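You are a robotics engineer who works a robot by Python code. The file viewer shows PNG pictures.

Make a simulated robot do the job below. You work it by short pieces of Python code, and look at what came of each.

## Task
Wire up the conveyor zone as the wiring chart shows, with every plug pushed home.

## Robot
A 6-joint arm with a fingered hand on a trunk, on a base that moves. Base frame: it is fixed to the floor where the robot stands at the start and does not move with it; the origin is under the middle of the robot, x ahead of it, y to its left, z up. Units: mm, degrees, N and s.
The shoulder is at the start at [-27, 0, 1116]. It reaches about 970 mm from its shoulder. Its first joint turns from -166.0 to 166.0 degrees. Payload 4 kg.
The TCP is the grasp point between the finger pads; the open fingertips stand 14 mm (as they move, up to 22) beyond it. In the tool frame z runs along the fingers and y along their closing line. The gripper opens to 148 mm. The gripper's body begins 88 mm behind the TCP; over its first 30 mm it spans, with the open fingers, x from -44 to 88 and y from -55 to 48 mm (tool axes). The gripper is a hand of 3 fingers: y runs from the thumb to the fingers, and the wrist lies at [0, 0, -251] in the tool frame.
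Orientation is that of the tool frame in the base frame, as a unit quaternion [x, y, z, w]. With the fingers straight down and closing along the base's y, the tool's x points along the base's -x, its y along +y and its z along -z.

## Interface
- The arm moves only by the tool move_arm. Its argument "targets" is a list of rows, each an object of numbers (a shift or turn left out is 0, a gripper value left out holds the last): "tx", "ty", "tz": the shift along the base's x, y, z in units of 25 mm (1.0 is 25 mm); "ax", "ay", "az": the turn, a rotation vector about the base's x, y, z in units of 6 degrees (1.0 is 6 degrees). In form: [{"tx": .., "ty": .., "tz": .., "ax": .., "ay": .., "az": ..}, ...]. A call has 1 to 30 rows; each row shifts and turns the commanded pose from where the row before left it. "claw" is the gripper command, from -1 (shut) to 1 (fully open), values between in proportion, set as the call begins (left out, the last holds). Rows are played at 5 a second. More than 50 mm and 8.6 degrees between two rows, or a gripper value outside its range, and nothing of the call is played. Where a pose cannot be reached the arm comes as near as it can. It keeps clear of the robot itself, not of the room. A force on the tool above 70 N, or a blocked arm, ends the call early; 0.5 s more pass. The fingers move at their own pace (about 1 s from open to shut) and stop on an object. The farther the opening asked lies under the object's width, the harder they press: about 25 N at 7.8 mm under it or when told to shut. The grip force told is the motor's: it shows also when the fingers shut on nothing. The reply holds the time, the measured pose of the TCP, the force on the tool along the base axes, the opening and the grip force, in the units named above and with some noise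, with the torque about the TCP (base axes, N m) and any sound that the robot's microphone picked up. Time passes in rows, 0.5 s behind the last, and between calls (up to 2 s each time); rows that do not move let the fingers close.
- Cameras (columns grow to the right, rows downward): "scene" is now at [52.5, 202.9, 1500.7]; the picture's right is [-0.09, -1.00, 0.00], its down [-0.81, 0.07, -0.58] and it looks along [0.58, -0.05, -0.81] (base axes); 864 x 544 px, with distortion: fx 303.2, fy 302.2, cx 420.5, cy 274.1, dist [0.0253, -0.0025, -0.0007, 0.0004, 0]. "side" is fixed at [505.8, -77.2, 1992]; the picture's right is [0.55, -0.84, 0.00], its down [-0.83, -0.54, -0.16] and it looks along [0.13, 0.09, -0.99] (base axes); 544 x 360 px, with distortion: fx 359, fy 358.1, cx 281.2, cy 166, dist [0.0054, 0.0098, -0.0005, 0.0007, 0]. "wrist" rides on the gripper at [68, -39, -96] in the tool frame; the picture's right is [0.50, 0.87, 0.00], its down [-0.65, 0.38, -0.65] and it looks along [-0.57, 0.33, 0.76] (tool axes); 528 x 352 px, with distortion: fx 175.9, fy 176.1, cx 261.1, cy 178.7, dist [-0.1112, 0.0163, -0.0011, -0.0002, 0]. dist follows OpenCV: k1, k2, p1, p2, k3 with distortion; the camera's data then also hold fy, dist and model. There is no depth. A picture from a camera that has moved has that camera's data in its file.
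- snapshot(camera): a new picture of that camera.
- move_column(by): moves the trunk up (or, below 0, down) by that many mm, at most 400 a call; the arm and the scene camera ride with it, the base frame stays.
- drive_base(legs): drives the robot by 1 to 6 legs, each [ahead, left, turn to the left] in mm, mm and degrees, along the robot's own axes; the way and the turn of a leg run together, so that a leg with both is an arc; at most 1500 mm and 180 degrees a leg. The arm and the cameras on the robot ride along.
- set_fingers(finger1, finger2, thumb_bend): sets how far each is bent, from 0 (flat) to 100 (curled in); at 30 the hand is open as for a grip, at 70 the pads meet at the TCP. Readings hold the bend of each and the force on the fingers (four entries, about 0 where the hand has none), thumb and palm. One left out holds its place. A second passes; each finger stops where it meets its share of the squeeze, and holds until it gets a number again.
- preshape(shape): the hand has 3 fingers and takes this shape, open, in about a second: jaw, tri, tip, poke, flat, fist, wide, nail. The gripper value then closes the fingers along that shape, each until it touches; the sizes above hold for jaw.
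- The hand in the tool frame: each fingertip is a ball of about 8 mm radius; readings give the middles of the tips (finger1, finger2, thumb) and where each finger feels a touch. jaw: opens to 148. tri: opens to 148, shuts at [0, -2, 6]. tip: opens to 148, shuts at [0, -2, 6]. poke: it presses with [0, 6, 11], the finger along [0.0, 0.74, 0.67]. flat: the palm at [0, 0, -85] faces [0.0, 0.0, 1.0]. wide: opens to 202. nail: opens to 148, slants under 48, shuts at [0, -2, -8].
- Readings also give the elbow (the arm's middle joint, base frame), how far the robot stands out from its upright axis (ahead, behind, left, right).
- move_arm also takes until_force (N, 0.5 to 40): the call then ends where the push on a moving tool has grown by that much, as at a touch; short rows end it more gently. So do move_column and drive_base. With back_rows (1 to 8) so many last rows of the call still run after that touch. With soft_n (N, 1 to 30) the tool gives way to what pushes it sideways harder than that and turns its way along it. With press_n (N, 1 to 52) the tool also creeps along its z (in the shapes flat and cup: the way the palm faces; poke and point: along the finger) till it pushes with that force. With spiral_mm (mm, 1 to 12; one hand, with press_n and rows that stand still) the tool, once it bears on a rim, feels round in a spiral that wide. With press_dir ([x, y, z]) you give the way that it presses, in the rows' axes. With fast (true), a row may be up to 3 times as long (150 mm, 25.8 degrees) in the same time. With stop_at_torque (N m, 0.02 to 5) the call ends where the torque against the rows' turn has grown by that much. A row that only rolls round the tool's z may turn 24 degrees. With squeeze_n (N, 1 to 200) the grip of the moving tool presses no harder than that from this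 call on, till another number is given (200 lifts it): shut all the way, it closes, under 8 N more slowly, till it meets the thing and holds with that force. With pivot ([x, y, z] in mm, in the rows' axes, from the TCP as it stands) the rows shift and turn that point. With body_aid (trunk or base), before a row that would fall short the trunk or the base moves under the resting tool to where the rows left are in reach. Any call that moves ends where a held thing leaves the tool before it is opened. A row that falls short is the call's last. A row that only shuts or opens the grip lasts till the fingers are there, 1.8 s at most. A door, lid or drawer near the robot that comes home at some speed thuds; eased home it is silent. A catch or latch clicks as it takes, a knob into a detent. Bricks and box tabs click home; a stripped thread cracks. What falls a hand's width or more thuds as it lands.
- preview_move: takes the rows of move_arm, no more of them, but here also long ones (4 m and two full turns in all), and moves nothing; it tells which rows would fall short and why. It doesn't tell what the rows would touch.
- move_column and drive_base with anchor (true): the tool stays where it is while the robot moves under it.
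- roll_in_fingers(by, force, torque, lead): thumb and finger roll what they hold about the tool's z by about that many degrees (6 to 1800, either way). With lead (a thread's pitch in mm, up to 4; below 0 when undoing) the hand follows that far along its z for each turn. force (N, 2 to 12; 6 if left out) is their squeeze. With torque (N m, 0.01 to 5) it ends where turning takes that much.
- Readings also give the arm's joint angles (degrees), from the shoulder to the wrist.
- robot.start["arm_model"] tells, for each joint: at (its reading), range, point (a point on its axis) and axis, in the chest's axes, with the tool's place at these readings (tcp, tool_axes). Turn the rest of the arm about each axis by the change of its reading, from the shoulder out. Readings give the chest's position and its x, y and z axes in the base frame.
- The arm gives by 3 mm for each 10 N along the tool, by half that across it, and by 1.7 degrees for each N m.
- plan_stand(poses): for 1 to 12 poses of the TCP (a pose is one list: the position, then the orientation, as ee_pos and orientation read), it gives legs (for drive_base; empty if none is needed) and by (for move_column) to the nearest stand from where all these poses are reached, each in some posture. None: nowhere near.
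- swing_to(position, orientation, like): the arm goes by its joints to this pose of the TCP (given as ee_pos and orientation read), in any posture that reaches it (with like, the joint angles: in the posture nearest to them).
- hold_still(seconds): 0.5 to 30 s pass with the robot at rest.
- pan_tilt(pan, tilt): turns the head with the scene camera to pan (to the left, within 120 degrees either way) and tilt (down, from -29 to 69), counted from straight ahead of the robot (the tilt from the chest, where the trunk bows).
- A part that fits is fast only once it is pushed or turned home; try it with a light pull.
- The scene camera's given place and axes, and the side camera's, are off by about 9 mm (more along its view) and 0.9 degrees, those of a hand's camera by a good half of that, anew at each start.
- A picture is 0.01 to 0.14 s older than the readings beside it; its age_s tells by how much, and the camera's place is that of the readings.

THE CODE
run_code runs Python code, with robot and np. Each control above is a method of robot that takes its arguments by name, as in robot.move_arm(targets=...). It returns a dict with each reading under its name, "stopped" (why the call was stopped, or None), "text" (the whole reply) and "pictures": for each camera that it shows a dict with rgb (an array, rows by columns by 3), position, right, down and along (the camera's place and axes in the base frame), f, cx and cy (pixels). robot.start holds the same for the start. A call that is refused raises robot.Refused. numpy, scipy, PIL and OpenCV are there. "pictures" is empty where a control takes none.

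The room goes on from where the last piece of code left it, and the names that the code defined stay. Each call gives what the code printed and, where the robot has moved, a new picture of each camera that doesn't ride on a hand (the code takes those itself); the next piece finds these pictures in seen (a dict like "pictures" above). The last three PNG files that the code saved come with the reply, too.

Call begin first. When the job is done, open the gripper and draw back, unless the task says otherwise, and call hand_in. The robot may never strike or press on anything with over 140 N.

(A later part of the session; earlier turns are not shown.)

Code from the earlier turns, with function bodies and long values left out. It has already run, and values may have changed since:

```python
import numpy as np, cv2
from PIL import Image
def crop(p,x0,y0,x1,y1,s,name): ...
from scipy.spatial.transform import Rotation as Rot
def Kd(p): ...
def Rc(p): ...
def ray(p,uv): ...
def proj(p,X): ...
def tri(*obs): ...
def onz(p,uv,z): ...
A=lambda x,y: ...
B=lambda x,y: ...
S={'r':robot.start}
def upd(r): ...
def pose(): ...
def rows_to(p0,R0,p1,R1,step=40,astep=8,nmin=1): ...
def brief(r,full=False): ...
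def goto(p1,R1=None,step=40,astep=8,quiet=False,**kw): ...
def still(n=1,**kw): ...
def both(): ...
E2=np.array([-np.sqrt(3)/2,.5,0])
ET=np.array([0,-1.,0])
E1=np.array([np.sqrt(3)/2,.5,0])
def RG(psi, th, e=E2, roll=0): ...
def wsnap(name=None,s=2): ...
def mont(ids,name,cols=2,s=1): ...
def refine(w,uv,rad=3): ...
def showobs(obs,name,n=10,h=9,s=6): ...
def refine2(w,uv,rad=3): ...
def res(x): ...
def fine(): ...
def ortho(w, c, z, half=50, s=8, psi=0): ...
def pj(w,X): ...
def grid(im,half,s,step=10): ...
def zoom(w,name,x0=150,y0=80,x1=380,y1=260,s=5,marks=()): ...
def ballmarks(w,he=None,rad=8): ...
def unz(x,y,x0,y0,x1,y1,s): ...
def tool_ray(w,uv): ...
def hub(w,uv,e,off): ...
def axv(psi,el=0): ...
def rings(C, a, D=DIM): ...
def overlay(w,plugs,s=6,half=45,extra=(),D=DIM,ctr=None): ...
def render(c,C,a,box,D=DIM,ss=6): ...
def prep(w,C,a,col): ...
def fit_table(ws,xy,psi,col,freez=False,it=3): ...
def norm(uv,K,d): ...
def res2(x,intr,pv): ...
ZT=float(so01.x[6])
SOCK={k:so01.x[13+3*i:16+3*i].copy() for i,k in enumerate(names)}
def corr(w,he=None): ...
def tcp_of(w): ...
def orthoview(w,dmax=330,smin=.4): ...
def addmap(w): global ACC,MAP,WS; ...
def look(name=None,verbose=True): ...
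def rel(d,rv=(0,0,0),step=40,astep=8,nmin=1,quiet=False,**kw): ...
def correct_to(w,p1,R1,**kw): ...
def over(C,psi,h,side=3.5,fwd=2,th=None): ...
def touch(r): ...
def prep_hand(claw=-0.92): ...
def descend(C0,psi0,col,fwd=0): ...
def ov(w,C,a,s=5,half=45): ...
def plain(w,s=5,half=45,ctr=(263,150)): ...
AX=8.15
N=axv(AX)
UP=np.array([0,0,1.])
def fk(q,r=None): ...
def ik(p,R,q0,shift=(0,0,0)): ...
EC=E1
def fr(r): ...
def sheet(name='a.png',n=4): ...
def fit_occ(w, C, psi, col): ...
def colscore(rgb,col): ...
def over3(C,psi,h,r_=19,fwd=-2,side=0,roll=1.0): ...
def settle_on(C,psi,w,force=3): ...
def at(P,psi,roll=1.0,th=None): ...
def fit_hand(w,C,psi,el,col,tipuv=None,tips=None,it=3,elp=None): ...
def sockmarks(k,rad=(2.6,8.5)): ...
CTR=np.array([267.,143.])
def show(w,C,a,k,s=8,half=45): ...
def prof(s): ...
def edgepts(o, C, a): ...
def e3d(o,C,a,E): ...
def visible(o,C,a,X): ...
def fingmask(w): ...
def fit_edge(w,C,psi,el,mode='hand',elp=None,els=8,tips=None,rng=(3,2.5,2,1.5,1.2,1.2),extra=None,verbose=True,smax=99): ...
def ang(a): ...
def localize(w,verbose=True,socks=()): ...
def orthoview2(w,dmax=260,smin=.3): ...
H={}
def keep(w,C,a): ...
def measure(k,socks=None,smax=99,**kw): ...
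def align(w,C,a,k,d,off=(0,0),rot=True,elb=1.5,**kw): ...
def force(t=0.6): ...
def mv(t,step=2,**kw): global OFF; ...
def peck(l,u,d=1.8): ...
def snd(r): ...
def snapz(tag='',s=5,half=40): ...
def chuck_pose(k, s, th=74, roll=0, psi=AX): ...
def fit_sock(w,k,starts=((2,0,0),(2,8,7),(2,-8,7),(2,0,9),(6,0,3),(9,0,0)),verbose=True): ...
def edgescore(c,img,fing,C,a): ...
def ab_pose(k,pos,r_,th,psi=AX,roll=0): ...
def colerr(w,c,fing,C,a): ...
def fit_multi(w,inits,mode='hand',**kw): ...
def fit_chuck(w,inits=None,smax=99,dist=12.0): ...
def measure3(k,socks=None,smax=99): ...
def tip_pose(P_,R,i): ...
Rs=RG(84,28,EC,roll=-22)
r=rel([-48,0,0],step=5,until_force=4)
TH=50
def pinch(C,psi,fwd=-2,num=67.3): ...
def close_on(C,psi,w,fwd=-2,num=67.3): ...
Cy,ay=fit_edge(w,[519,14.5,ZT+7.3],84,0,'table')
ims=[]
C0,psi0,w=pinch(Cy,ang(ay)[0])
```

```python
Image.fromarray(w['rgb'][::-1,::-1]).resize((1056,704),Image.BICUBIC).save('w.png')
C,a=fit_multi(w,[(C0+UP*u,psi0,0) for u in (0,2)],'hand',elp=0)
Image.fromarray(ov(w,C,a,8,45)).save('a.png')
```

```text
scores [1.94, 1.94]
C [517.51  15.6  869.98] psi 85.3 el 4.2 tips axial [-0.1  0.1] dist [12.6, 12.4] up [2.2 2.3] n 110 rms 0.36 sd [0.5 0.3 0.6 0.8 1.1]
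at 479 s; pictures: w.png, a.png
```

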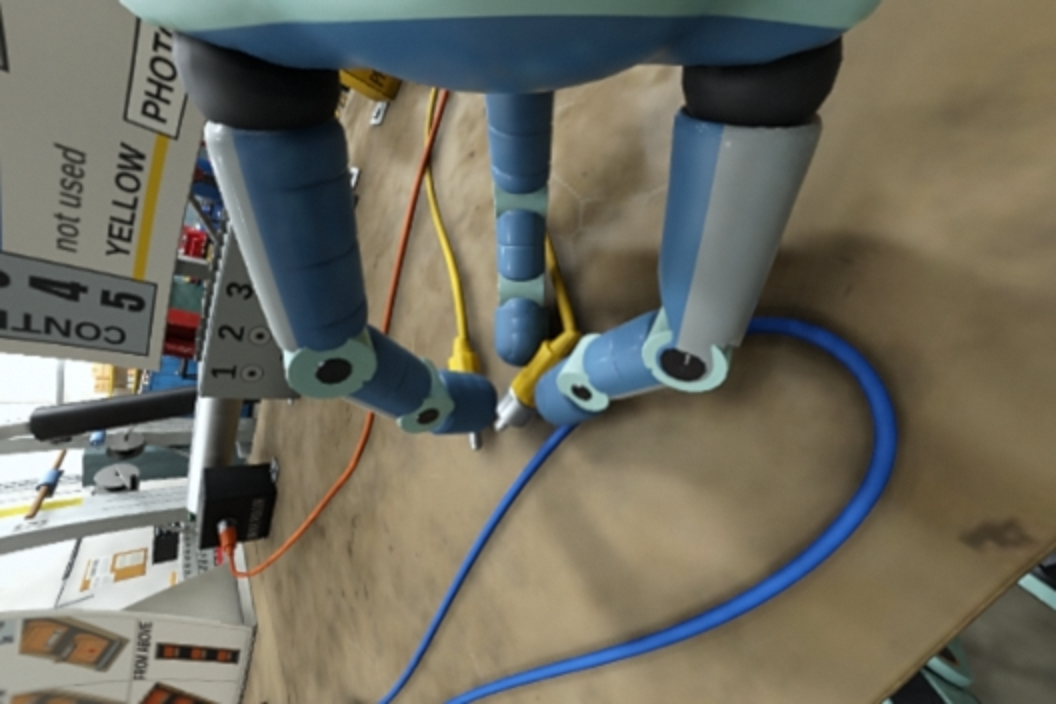

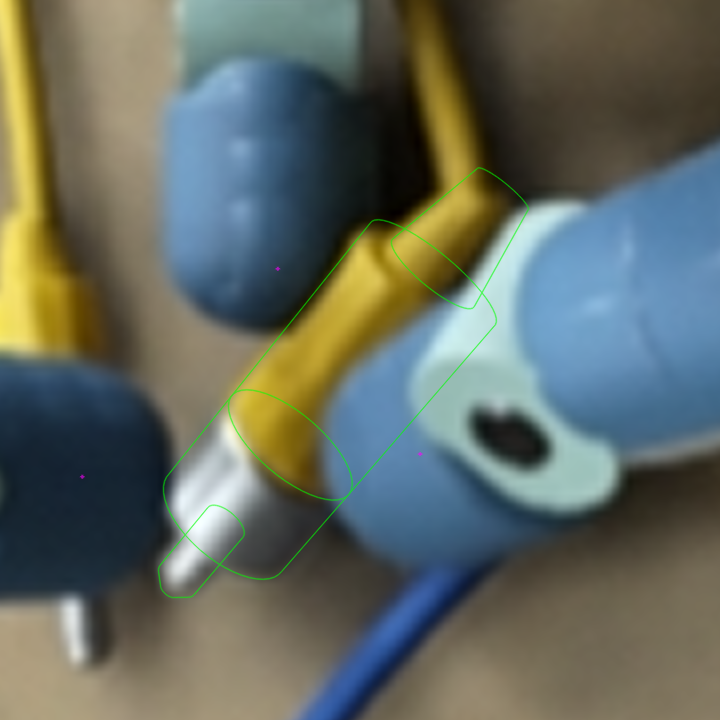

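```python
keep(w,C,a); ims=[]
def carry(P_,psi,el=0,roll=0,step=8,astep=3,**kw):
    # put the held plug's centre at P_, pointing along psi/el, hand upright about the plug
    R0=RG(psi,TH,EC,roll); a0=R0.apply(H['a']); want=axv(psi,el); ax_=np.cross(a0,want); R=Rot.from_rotvec(ax_/max(np.linalg.norm(ax_),1e-9)*np.arccos(np.clip(a0@want,-1,1)))*R0
    r=goto(np.array(P_,float)-R.apply(H['C']),R,step=step,astep=astep,quiet=True,**kw); fr(r); return r
r=rel([0,0,10],step=2.5,quiet=True); fr(r); snapz('lift')
for P_,ps in [([530,20,925],85),([620,90,945],80),([690,190,940],85),([695,270,930],88)]:
    r=carry(P_,ps,3); snapz(str(P_))
    if r['stopped']: break
sheet(n=5); w=look('w.png')
```

```text
480.2 F [-1.0, -0.4, -0.7] ff [0.0, 4.0, 4.0] [[17.0, 10.2, 6.7], [-11.5, 7.4, 6.8], [0.5, -14.1, 6.7]] None
482.8 F [-1.0, 0.7, -0.2] ff [0.0, 4.1, 4.0] [[17.0, 10.2, 6.7], [-11.5, 7.4, 6.8], [0.5, -14.1, 6.7]] None
486.9 F [-0.4, 0.3, -0.7] ff [0.0, 3.9, 3.9] [[17.0, 10.2, 6.7], [-11.5, 7.4, 6.8], [0.5, -14.1, 6.7]] None
490.9 F [-0.5, 0.2, -0.1] ff [0.0, 3.7, 3.8] [[17.0, 10.2, 6.7], [-11.5, 7.4, 6.8], [0.5, -14.1, 6.7]] None
494.3 F [-0.1, -0.3, -0.2] ff [0.0, 0.1, 0.0] [[17.0, 10.2, 6.7], [-7.1, 3.3, 2.8], [-0.1, -8.0, 6.4]] None
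loc n 149 [] e [-0.02  0.79 -1.47  0.08  0.03  0.01] sock res []
at 496 s; pictures: scene, side, a.png, w.png
```

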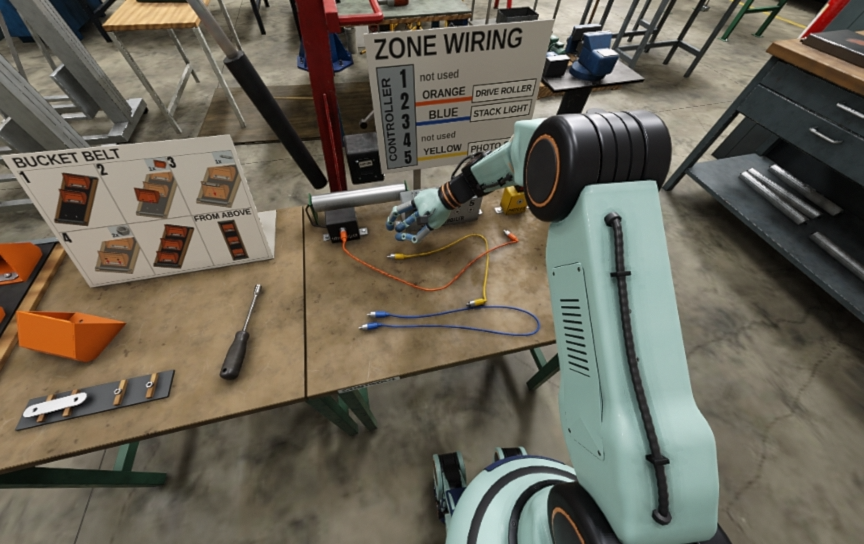

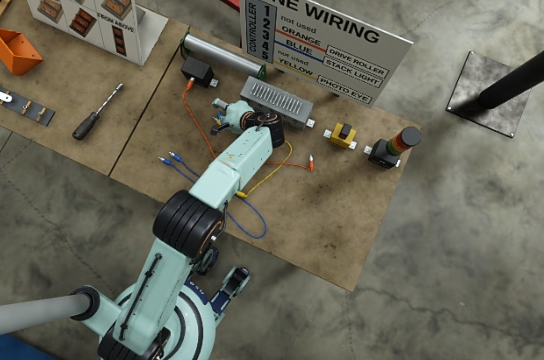

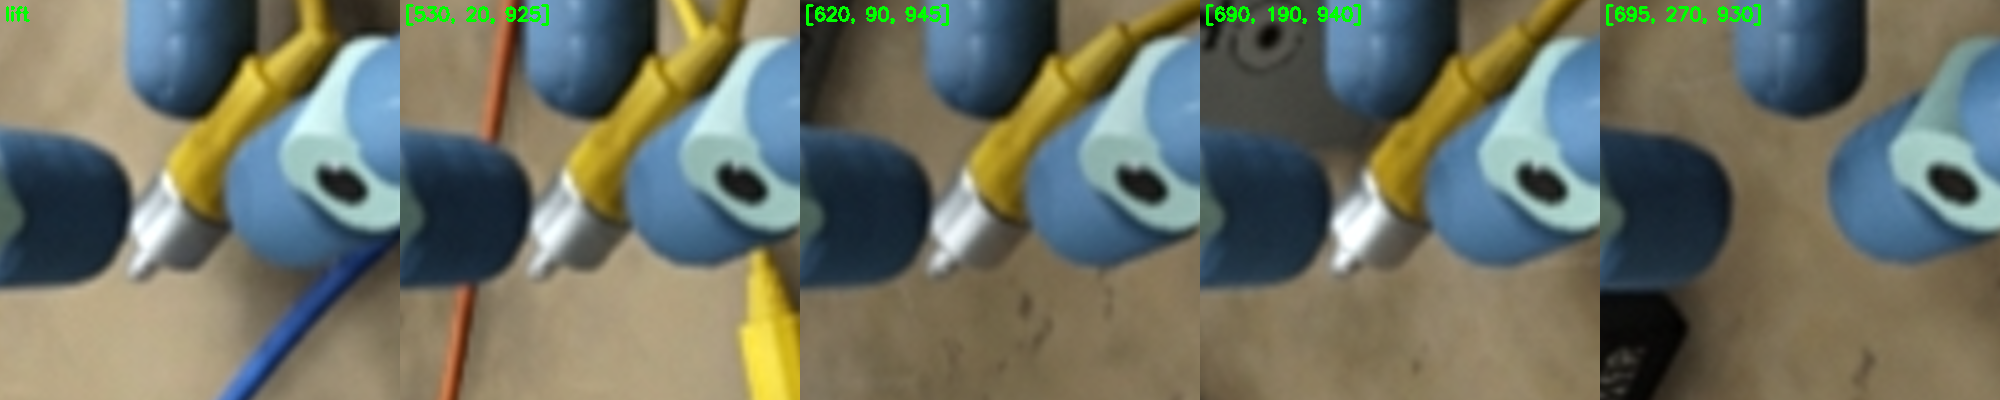

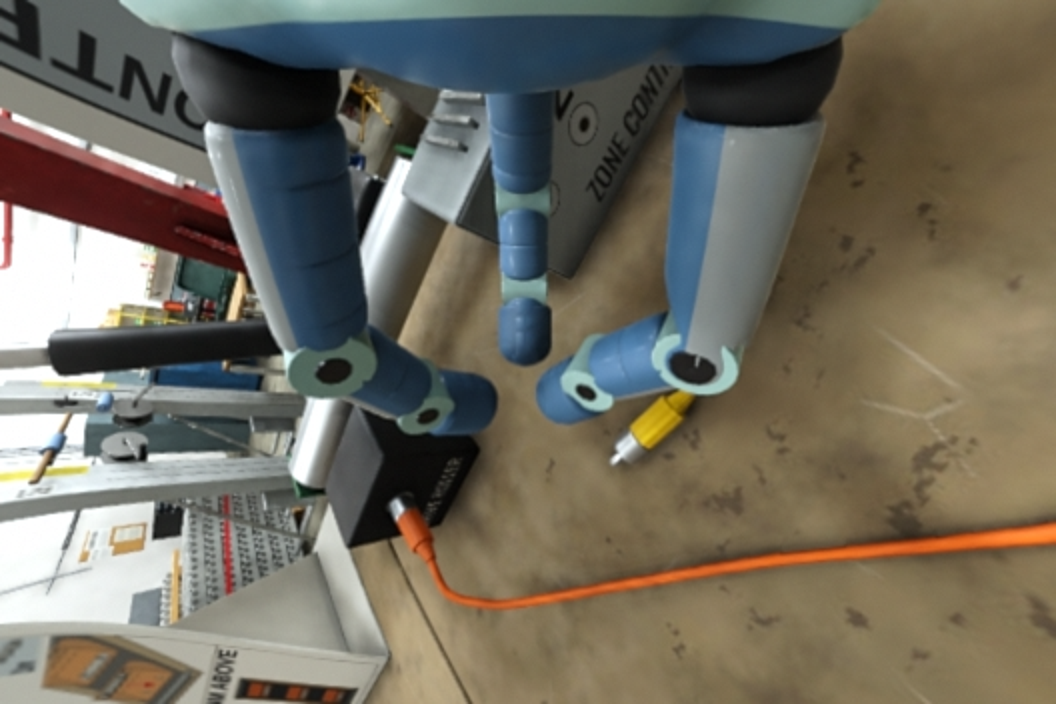

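```python
r=still(2,claw=-0.3)
r=goto([720,265,925],RG(85,45,EC),step=10,quiet=True); w=look('w.png')
Image.fromarray(grid(ortho(w,[680,270],ZT+7,60,6,0),60,6,10)).save('a.png')
```

```text
loc n 150 [] e [ 0.06  1.35 -0.2  -0.   -0.   -0.01] sock res []
at 499 s; pictures: scene, side, w.png, a.png
```

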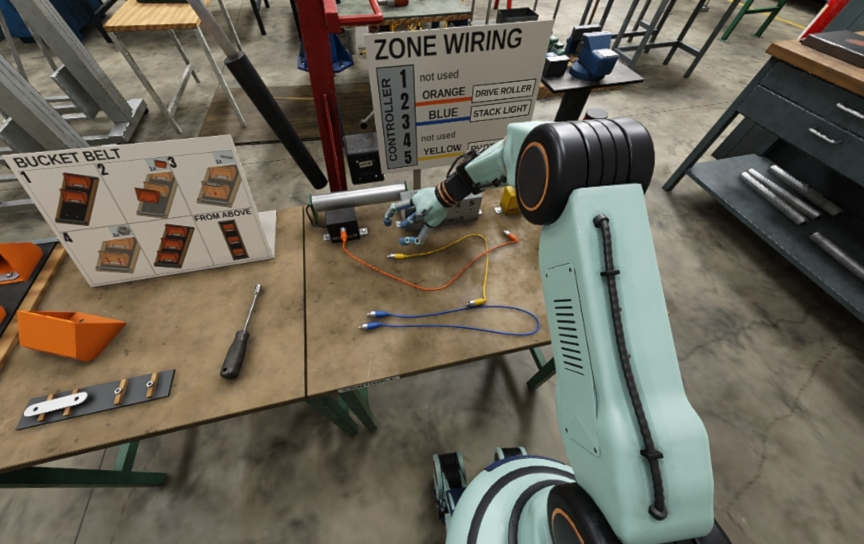

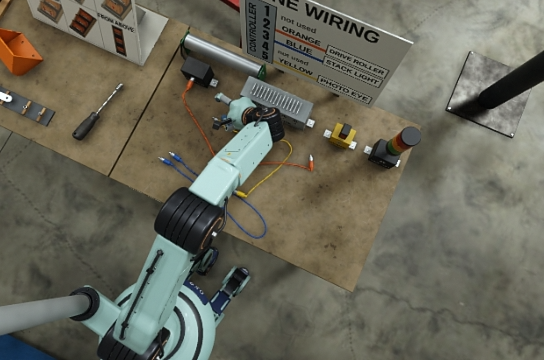

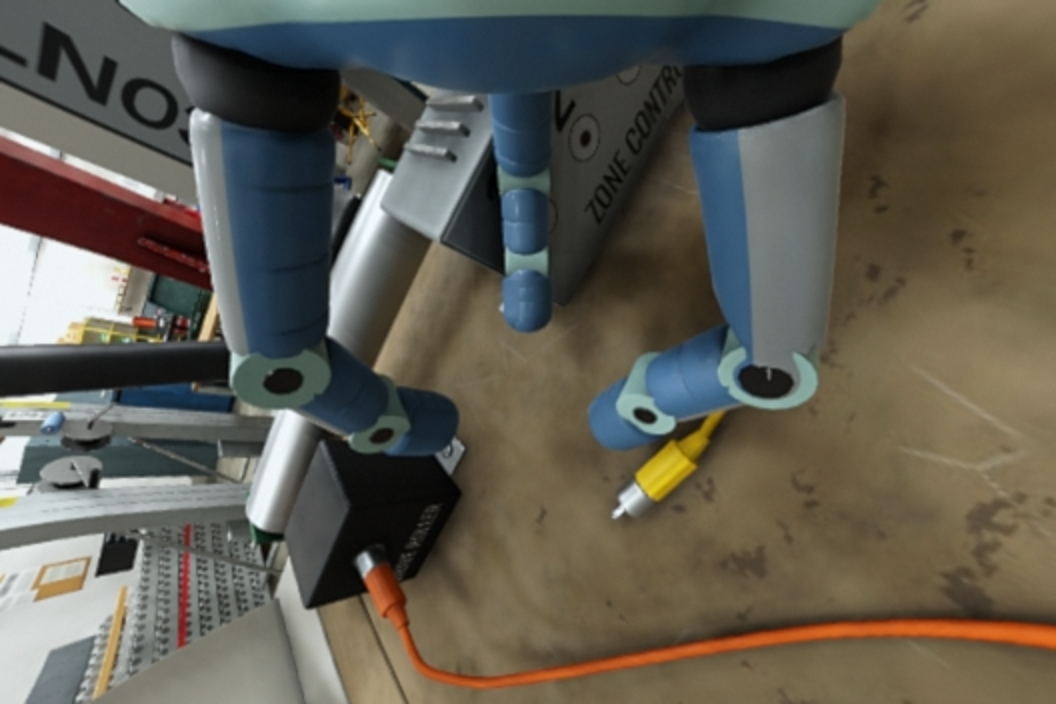

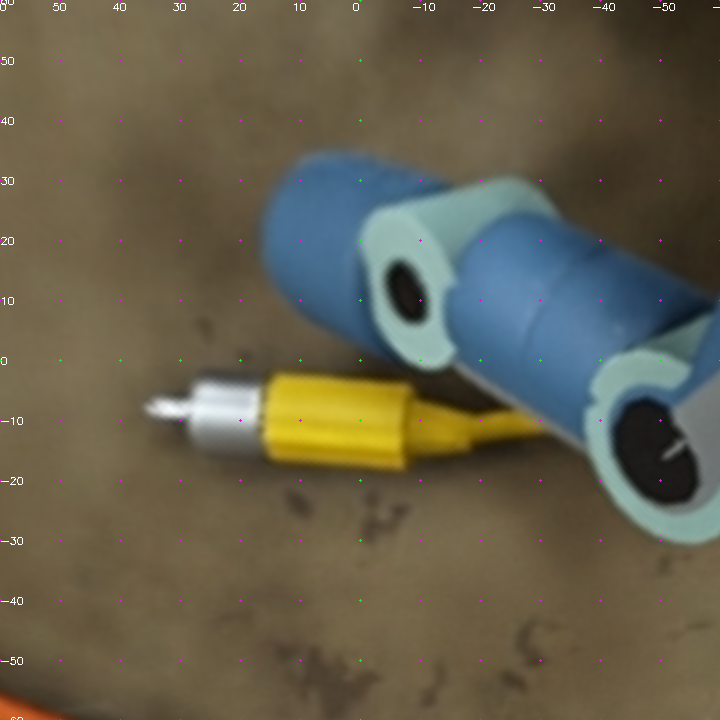

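```python
names=['upd','pose','brief','fr','touch','snd','still','goto','rel','correct_to','mv','force','RG','over3','ab_pose','chuck_pose','tip_pose','carry','keep','pinch','close_on','wsnap','look','localize','tcp_of','corr','pj','onz','ortho','grid','plain','snapz','sheet','ov','overlay','show','colscore','fingmask','fit_table','fit_edge','fit_multi','fit_sock','fit_chuck','measure','measure3','align','crop']
names=['upd','pose','brief','fr','touch','snd','still','goto','rel','correct_to','mv','force','RG','over3','ab_pose','chuck_pose','tip_pose','carry','keep']
names=['pinch','close_on','wsnap','look','localize','tcp_of','corr','onz','ortho']
print(EC,E1,E2,ET,TH,CTR)
Image.fromarray(seen['scene']['rgb']).resize((1728,1088),Image.BICUBIC).save('a.png')
Image.fromarray(w['rgb']).resize((1056,704),Image.BICUBIC).save('b.png')
Image.fromarray(seen['side']['rgb']).resize((1632,1080),Image.BICUBIC).save('c.png')
```

```text
[0.87 0.5  0.  ] [0.87 0.5  0.  ] [-0.87  0.5   0.  ] [ 0. -1.  0.] 50 [267. 143.]
at 499 s; pictures: a.png, b.png, c.png
```

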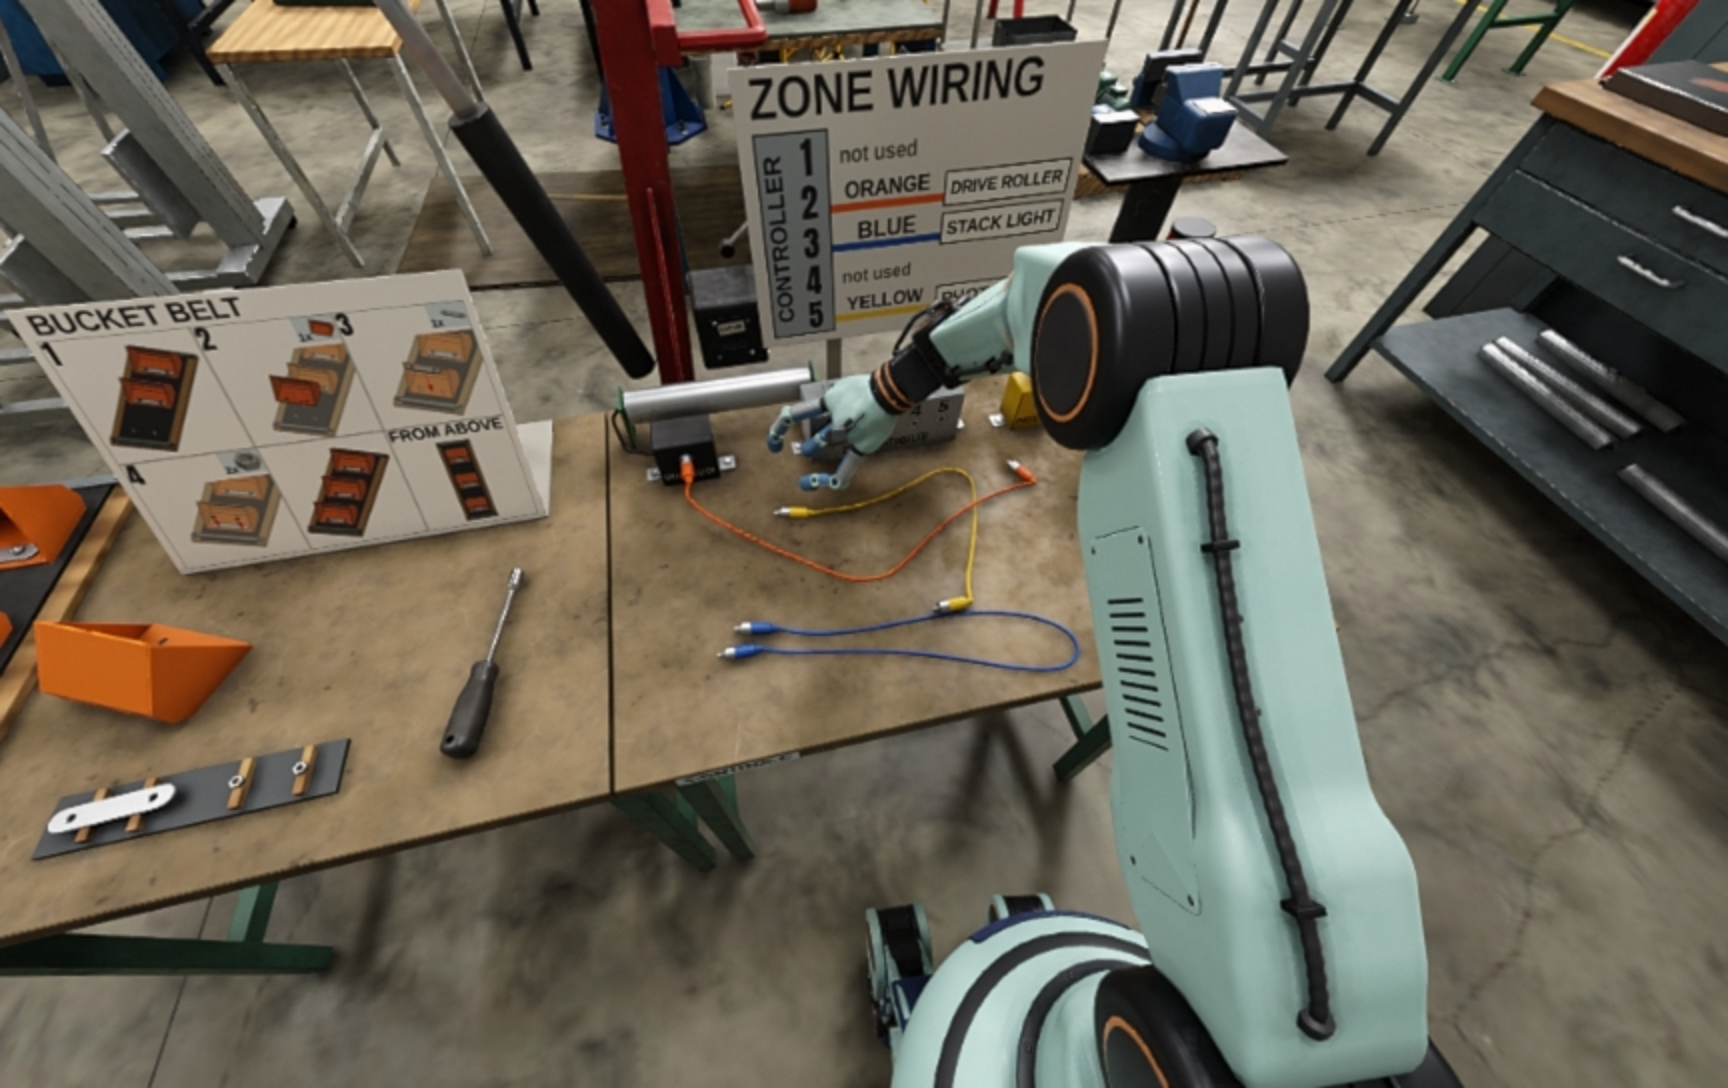

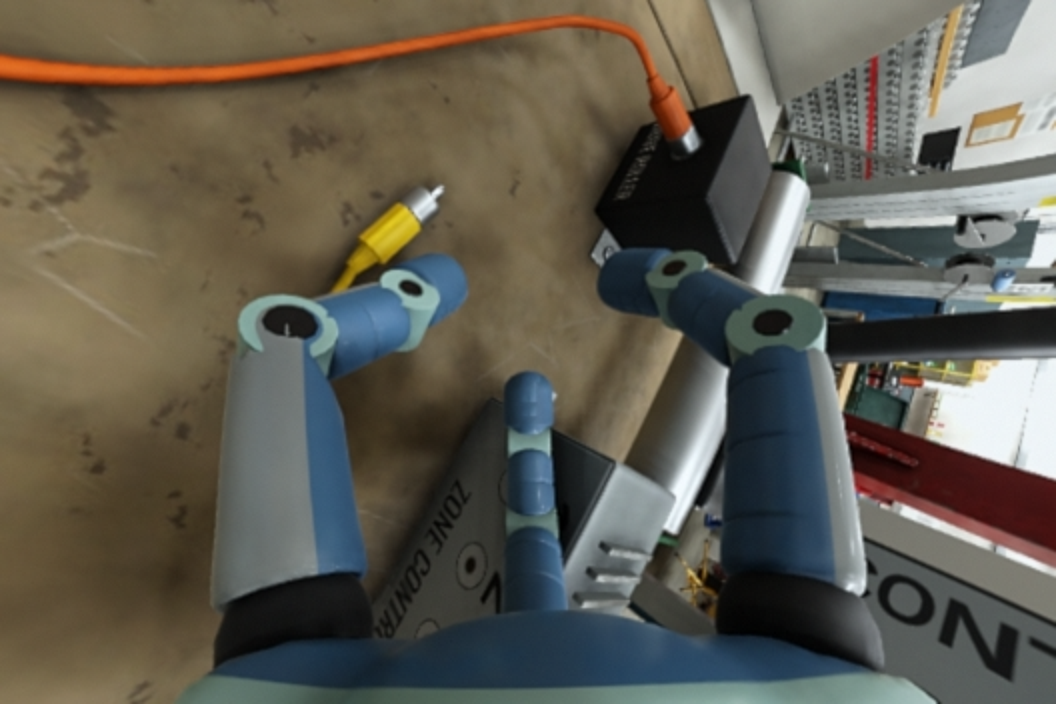

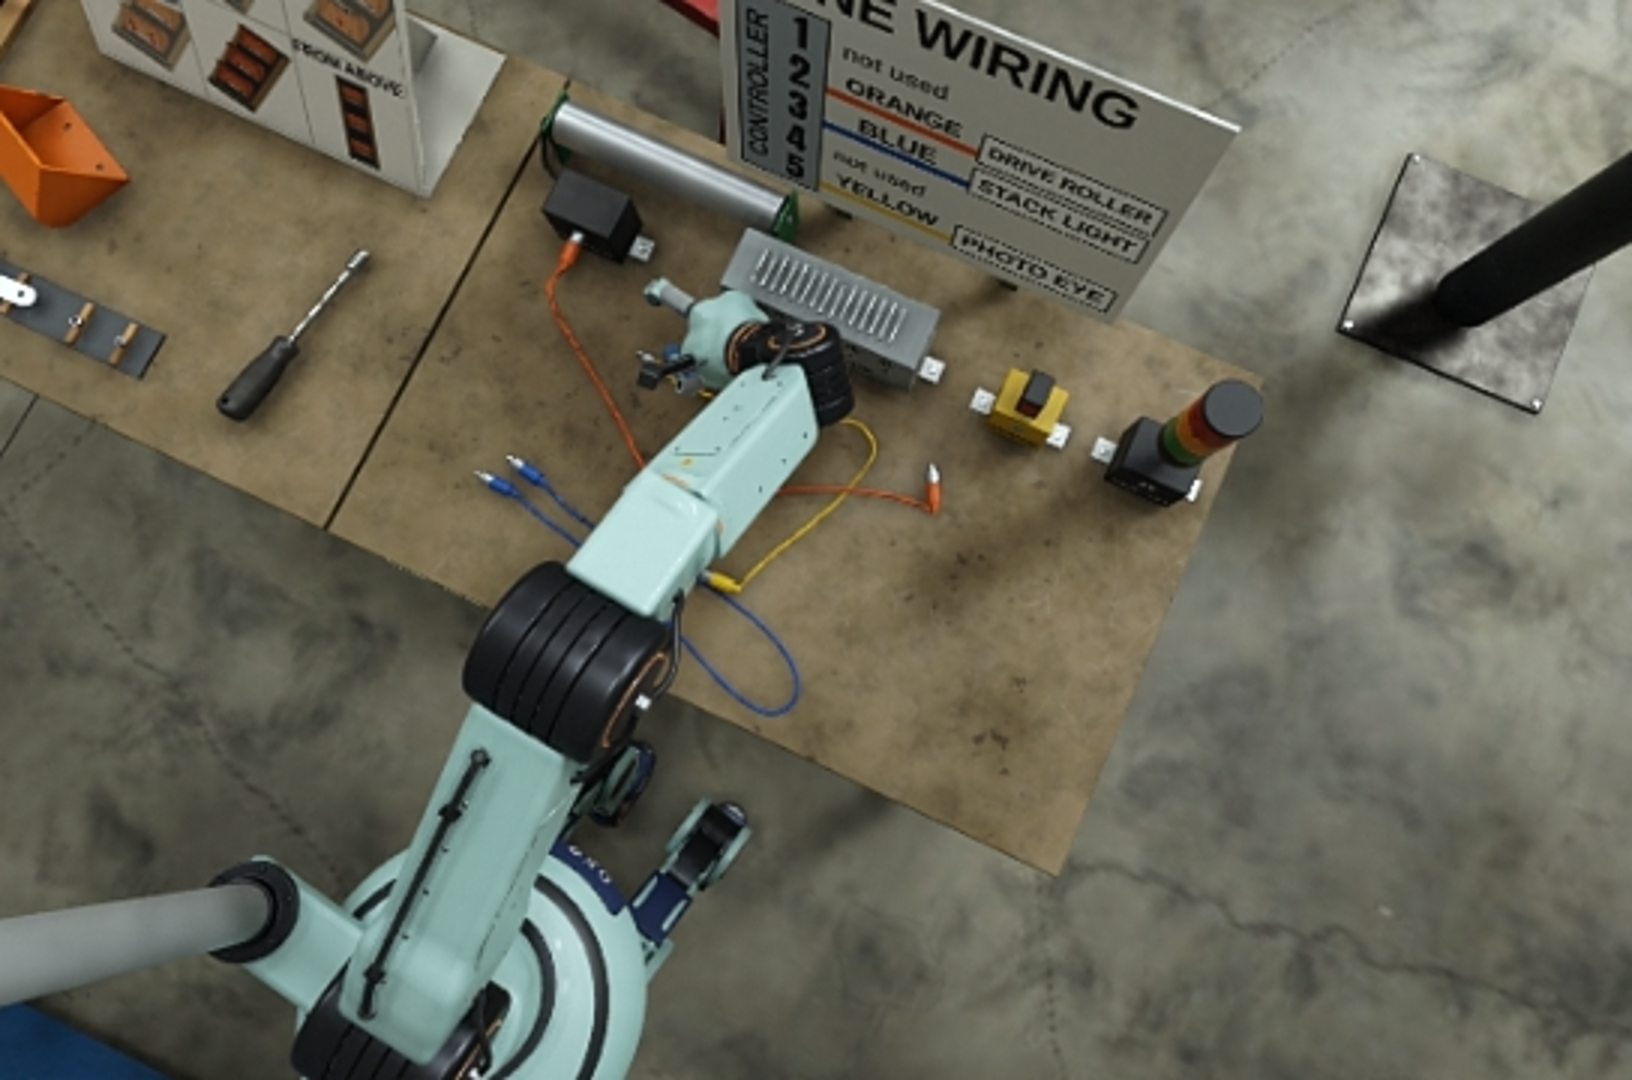

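```python
COL='yellow'
C,a=fit_edge(w,[670,274,ZT+7.3],88,0,'table')
ims.clear(); ims.append(ov(w,C,a,4,50))
rel([-45,0,0],step=15,quiet=True)
r=still(2,claw=-0.62,squeeze_n=200)
psi=ang(a)[0]
goto(*over3(C,psi,35,18,-2),step=20,astep=6); w=look()
C,a=fit_edge(w,C,psi,0,'table'); ims.append(ov(w,C,a,4,50))
sheet('a.png',2)
Image.fromarray(w['rgb'][::-1,::-1]).resize((1056,704),Image.BICUBIC).save('b.png')
print(S['r']['text'])
```

```text
C [669.58 272.41 868.27] psi 85.5 el 0.0 tips axial [-10.9 -10.1] dist [84.3, 46.2] up [43.  42.6] n 178 rms 0.37 sd [0.1 0.1 0.1 0.3 0.2]
t 501.9 pos [669.4, 272.1, 914.4] q [0.488, 0.763, 0.373, -0.203] F [-0.1, 0.6, -0.4] T [-0.01, -0.03, 0.0] w 28.0 gf 0.1 stop None
loc n 99 [] e [-0.6   0.11 -0.94  0.13 -0.02  0.07] sock res []
C [669.68 273.38 868.27] psi 85.2 el -0.0 tips axial [-2.8 -2.8] dist [39.7, 40.2] up [34.6 35.6] n 38 rms 0.38 sd [0.2 0.3 0.1 0.6 0.2]
time_s: 502.4
ee_pos: [669.6, 272.0, 914.4]
orientation: [0.486, 0.764, 0.372, -0.203]
contact_force: [-0.6, 0.4, -0.9]
mean force: [-0.28, 0.08, 0.06]
torque: [0.01, 0.02, 0.0]
gripper_width: 28.0
gripper_force: 0.0
shape: tri
bend: [62.0, 63.0, 62.0]
finger forces: [0.0, 0.1, 0.0, 0.1, 0.0, 0.1]
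fingertips: [[19.3, 11.2, 5.5], [-19.1, 11.7, 5.8], [0.3, -21.2, 5.6]]
joint angles: [-1.9, 43.3, 0.0, 89.7, -114.2, -56.7, 109.5]
elbow: [410.0, 71.4, 1319.8]
trunk travel left (down, up): [-267.0, 50.0]
robot x, y, heading: [122.4, 59.0, -0.1]
stands out: [605.0, 284.0, 341.0, 260.0]
chest position: [64.3, 60.3, 1120.3]
chest axes: [[0.9901, -0.0001, -0.1405], [0.0001, 1.0, 0.0], [0.1405, 0.0, 0.9901]]
head pan, tilt: [-5.0, 54.5]
at 502 s; pictures: scene, side, a.png, b.png
```

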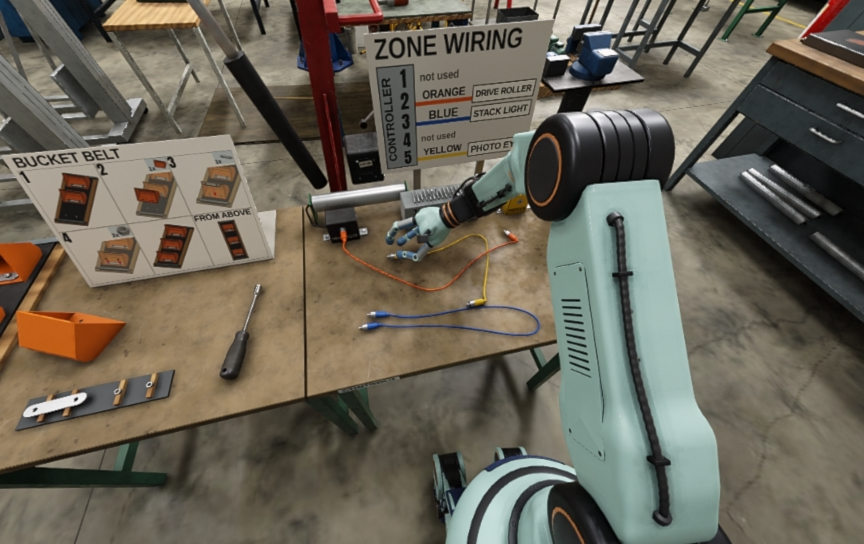

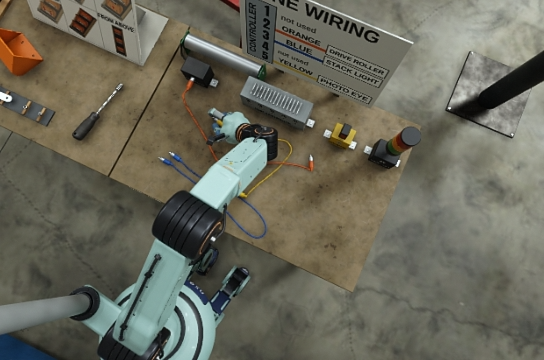

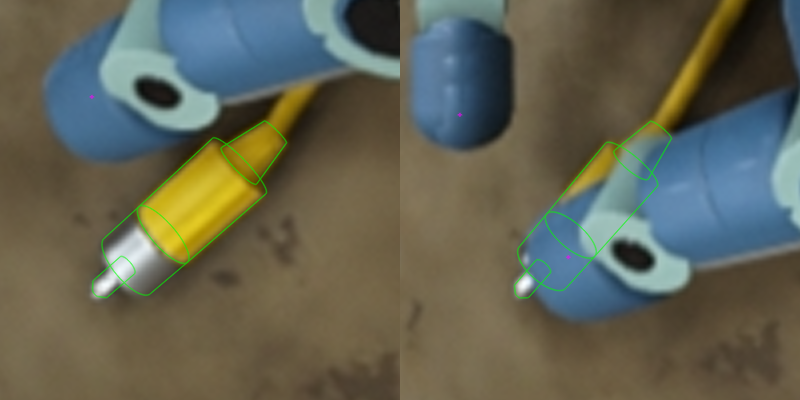

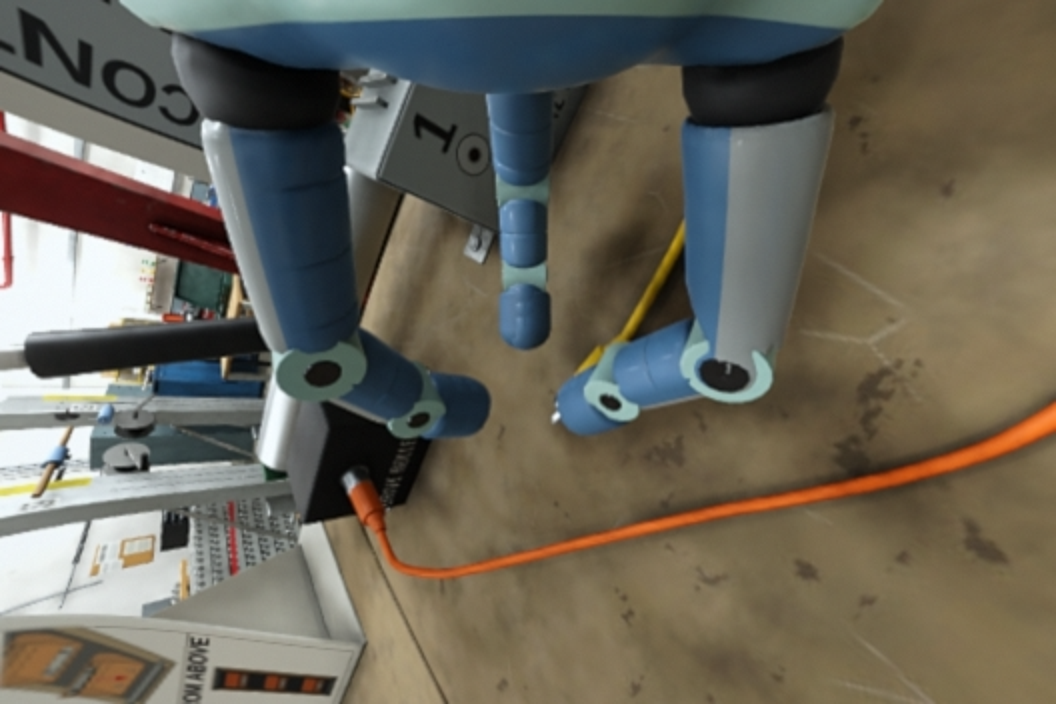

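```python
C=np.array([669.6,272.5,ZT+7.25]); psi=85.5
def descend(C,psi,w,fwd=-2):
    correct_to(w,*over3(C,psi,12,18,fwd),step=8,quiet=True); w=look(verbose=False)
    correct_to(w,*over3(C,psi,5.5,18,fwd),step=3,quiet=True); w=look(verbose=False); fr(S['r'])
    C2,a2=fit_edge(w,C,psi,0,'table'); ims.append(ov(w,C2,a2,4,50))
    if np.linalg.norm(C2-C)<4: C,psi=C2,ang(a2)[0]
    correct_to(w,*over3(C,psi,3,18,fwd),step=2,quiet=True)
    r=upd(robot.set_fingers(finger1=64,finger2=64.8,thumb_bend=64.8)); fr(r)
    r=rel([0,0,-6],step=.8,until_force=3,quiet=True); fr(r); print(touch(r))
    w=look(verbose=False); p,R=tcp_of(w); print('tips z',(p+R.apply(w['tips']))[:,2]); print(touch(S['r']))
    C2,a2=fit_edge(w,C,psi,0,'table'); ims.append(ov(w,C2,a2,4,50))
    return C2,ang(a2)[0],w
ims.clear()
C,psi,w=descend(C,psi,w)
sheet('a.png',2)
```

```text
505.2 F [0.1, -0.1, -0.5] ff [0.1, 0.1, 0.0] [[19.3, 11.2, 5.5], [-19.1, 11.7, 5.8], [0.3, -21.2, 5.6]] None
C [669.15 272.44 868.3 ] psi 85.9 el 0.1 tips axial [-3.4 -3. ] dist [20.9, 18.8] up [4.9 5.9] n 140 rms 0.38 sd [0.1 0.1 0.1 0.4 0.2]
506.9 F [-0.1, 0.9, -0.4] ff [0.0, 0.1, 0.1] [[16.7, 10.2, 5.4], [-16.7, 10.1, 6.8], [0.0, -19.1, 6.5]] None
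508.8 F [1.1, -0.4, 3.1] ff [0.1, 0.1, 2.8] [[16.7, 10.2, 5.4], [-16.6, 9.6, 5.6], [0.1, -19.0, 7.2]] stopped in row 7: the force on the tool changed by as much as was asked; the commanded pose now lies on the row's line, as far along as the tool got
['touch: [-, -, [-5.1, -20.8, 15.9]]']
tips z [892.1  869.1  869.75]
['touch: [-, -, [-4.8, -21.4, 13.7]]']
C [669.24 272.35 868.29] psi 85.9 el 0.1 tips axial [-2.3 -3.4] dist [16.5, 17.9] up [0.8 1.5] n 148 rms 0.43 sd [0.1 0.1 0.1 0.4 0.2]
at 509 s; pictures: scene, side, a.png
```

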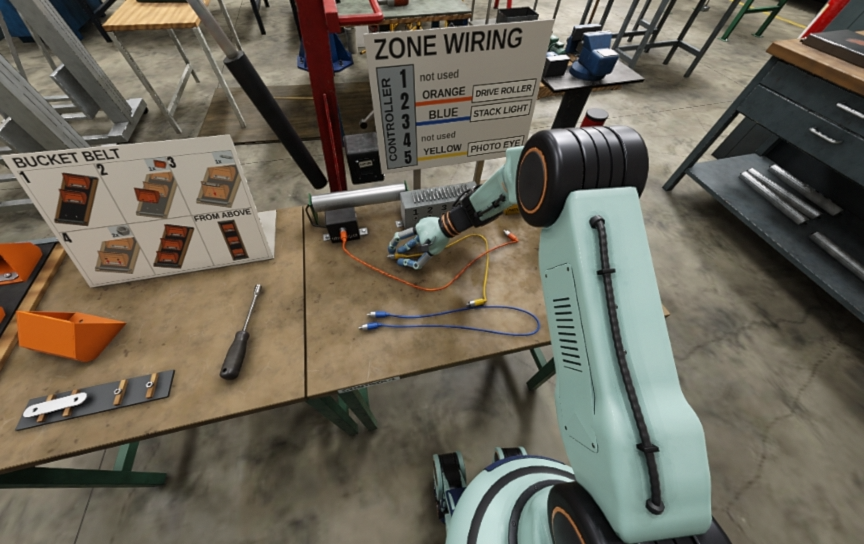

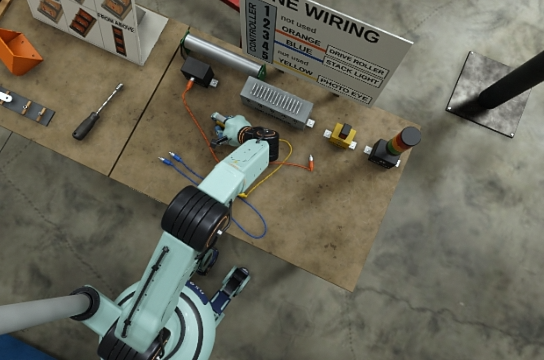

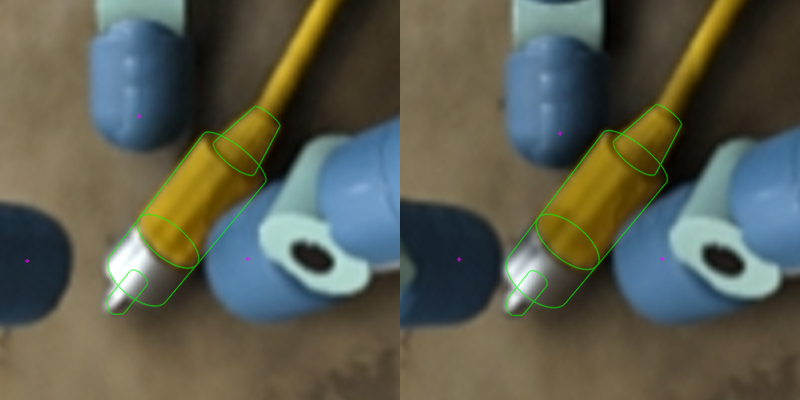

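```python
def ffs(): 
    f=S['r']['finger forces']; return np.array([f[0],f[1],f[4]])
def held(): return min(ffs()[1:])>1.5
def shut_lift(C,psi,num=67.3,h=20):
    r=upd(robot.set_fingers(finger2=num,thumb_bend=num)); fr(r)
    r=rel([0,0,h],step=5,quiet=True); fr(r)
    w=look(verbose=False)
    C2,a2=fit_edge(w,C+[0,0,h-1],psi,0,'hand'); keep(w,C2,a2); ims.append(ov(w,C2,a2,4,50)); fr(S['r']); print(touch(S['r']))
    return w,C2,a2
ims.clear()
w,C,a=shut_lift(C,psi)
if held():
    carry([660,150,911],45,0,step=18,astep=6)
    if held(): carry(SOCK['s5']-N*46,AX,1.5,step=18,astep=6)
    if held():
        w,C,a,e=measure('s5',('s4','s5')); fr(S['r'])
        Image.fromarray(show(w,C,a,'s5')).save('b.png')
sheet('a.png',2)
```

```text
510.6 F [1.2, 0.7, 2.1] ff [0.0, 4.8, 7.9] [[16.7, 10.2, 5.4], [-8.6, 1.7, 4.1], [-0.2, -21.3, 4.6]] None
511.4 F [0.2, -0.5, 0.1] ff [0.1, 1.1, 1.6] [[16.7, 10.2, 5.4], [-13.1, 8.6, 6.7], [0.3, -12.3, 7.7]] stopped in row 2: the held thing left the tool; the commanded pose is now the measured one
C [668.35 274.86 880.99] psi 81.7 el -4.1 tips axial [-0.5 -1.5] dist [13.1, 15.4] up [-6.3 -9.4] n 83 rms 0.43 sd [0.6 0.6 0.9 1.1 1.5]
511.9 F [0.4, -1.1, 2.9] ff [0.0, 4.9, 4.1] [[16.7, 10.2, 5.4], [-9.7, 6.3, 6.2], [0.1, -15.2, 9.0]] None
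['touch: [-, [-9.9, -0.2, 8.3], [-4.5, -10.0, 9.6]]']
513.4 F [0.6, -0.5, -0.7] ff [0.0, 0.1, 0.0] [[16.7, 10.2, 5.4], [-12.2, 6.3, 6.8], [-0.2, -12.3, 8.3]] stopped in row 5: the held thing left the tool; the commanded pose is now the measured one
at 514 s; pictures: scene, side, a.png
```

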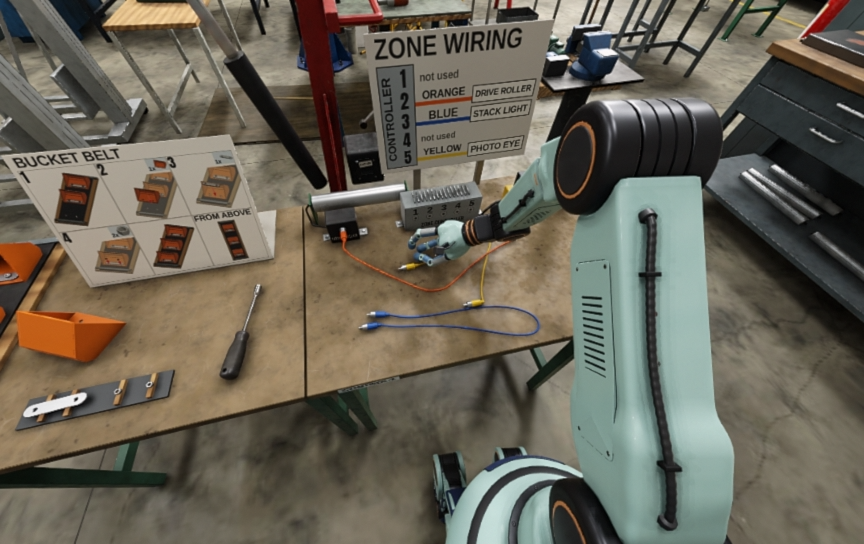

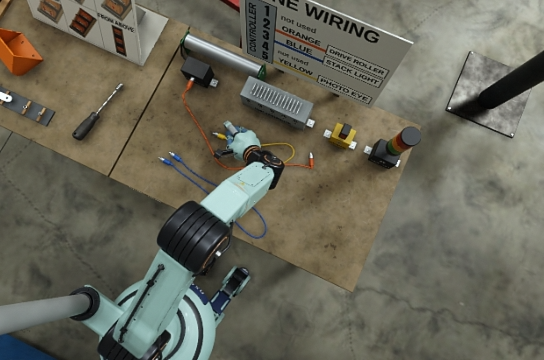

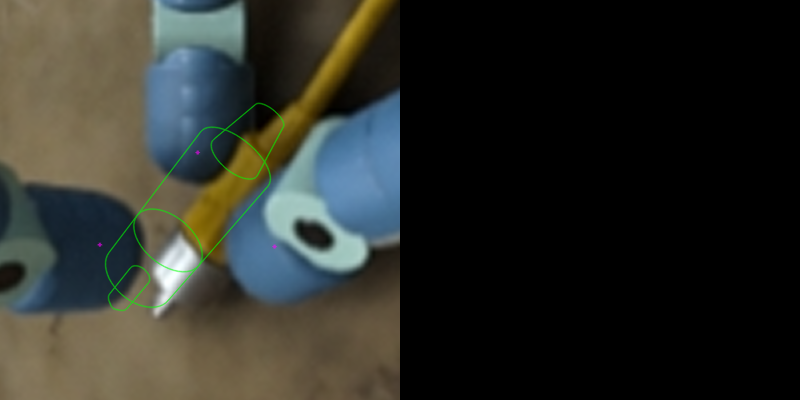

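```python
r=still(2,claw=-0.5)
rel([0,0,15],quiet=True)
w=look('b.png')
Image.fromarray(grid(ortho(w,[650,220],ZT+7,100,4,0),[650,220],100,4) if False else ortho(w,[650,220],ZT+7,100,4,0)).save('a.png')
print(pose()[0])
```

```text
loc n 132 [] e [-0.63  0.45 -1.98  0.06 -0.   -0.03] sock res []
[664.2 219.  909.8]
at 519 s; pictures: scene, side, b.png, a.png
```

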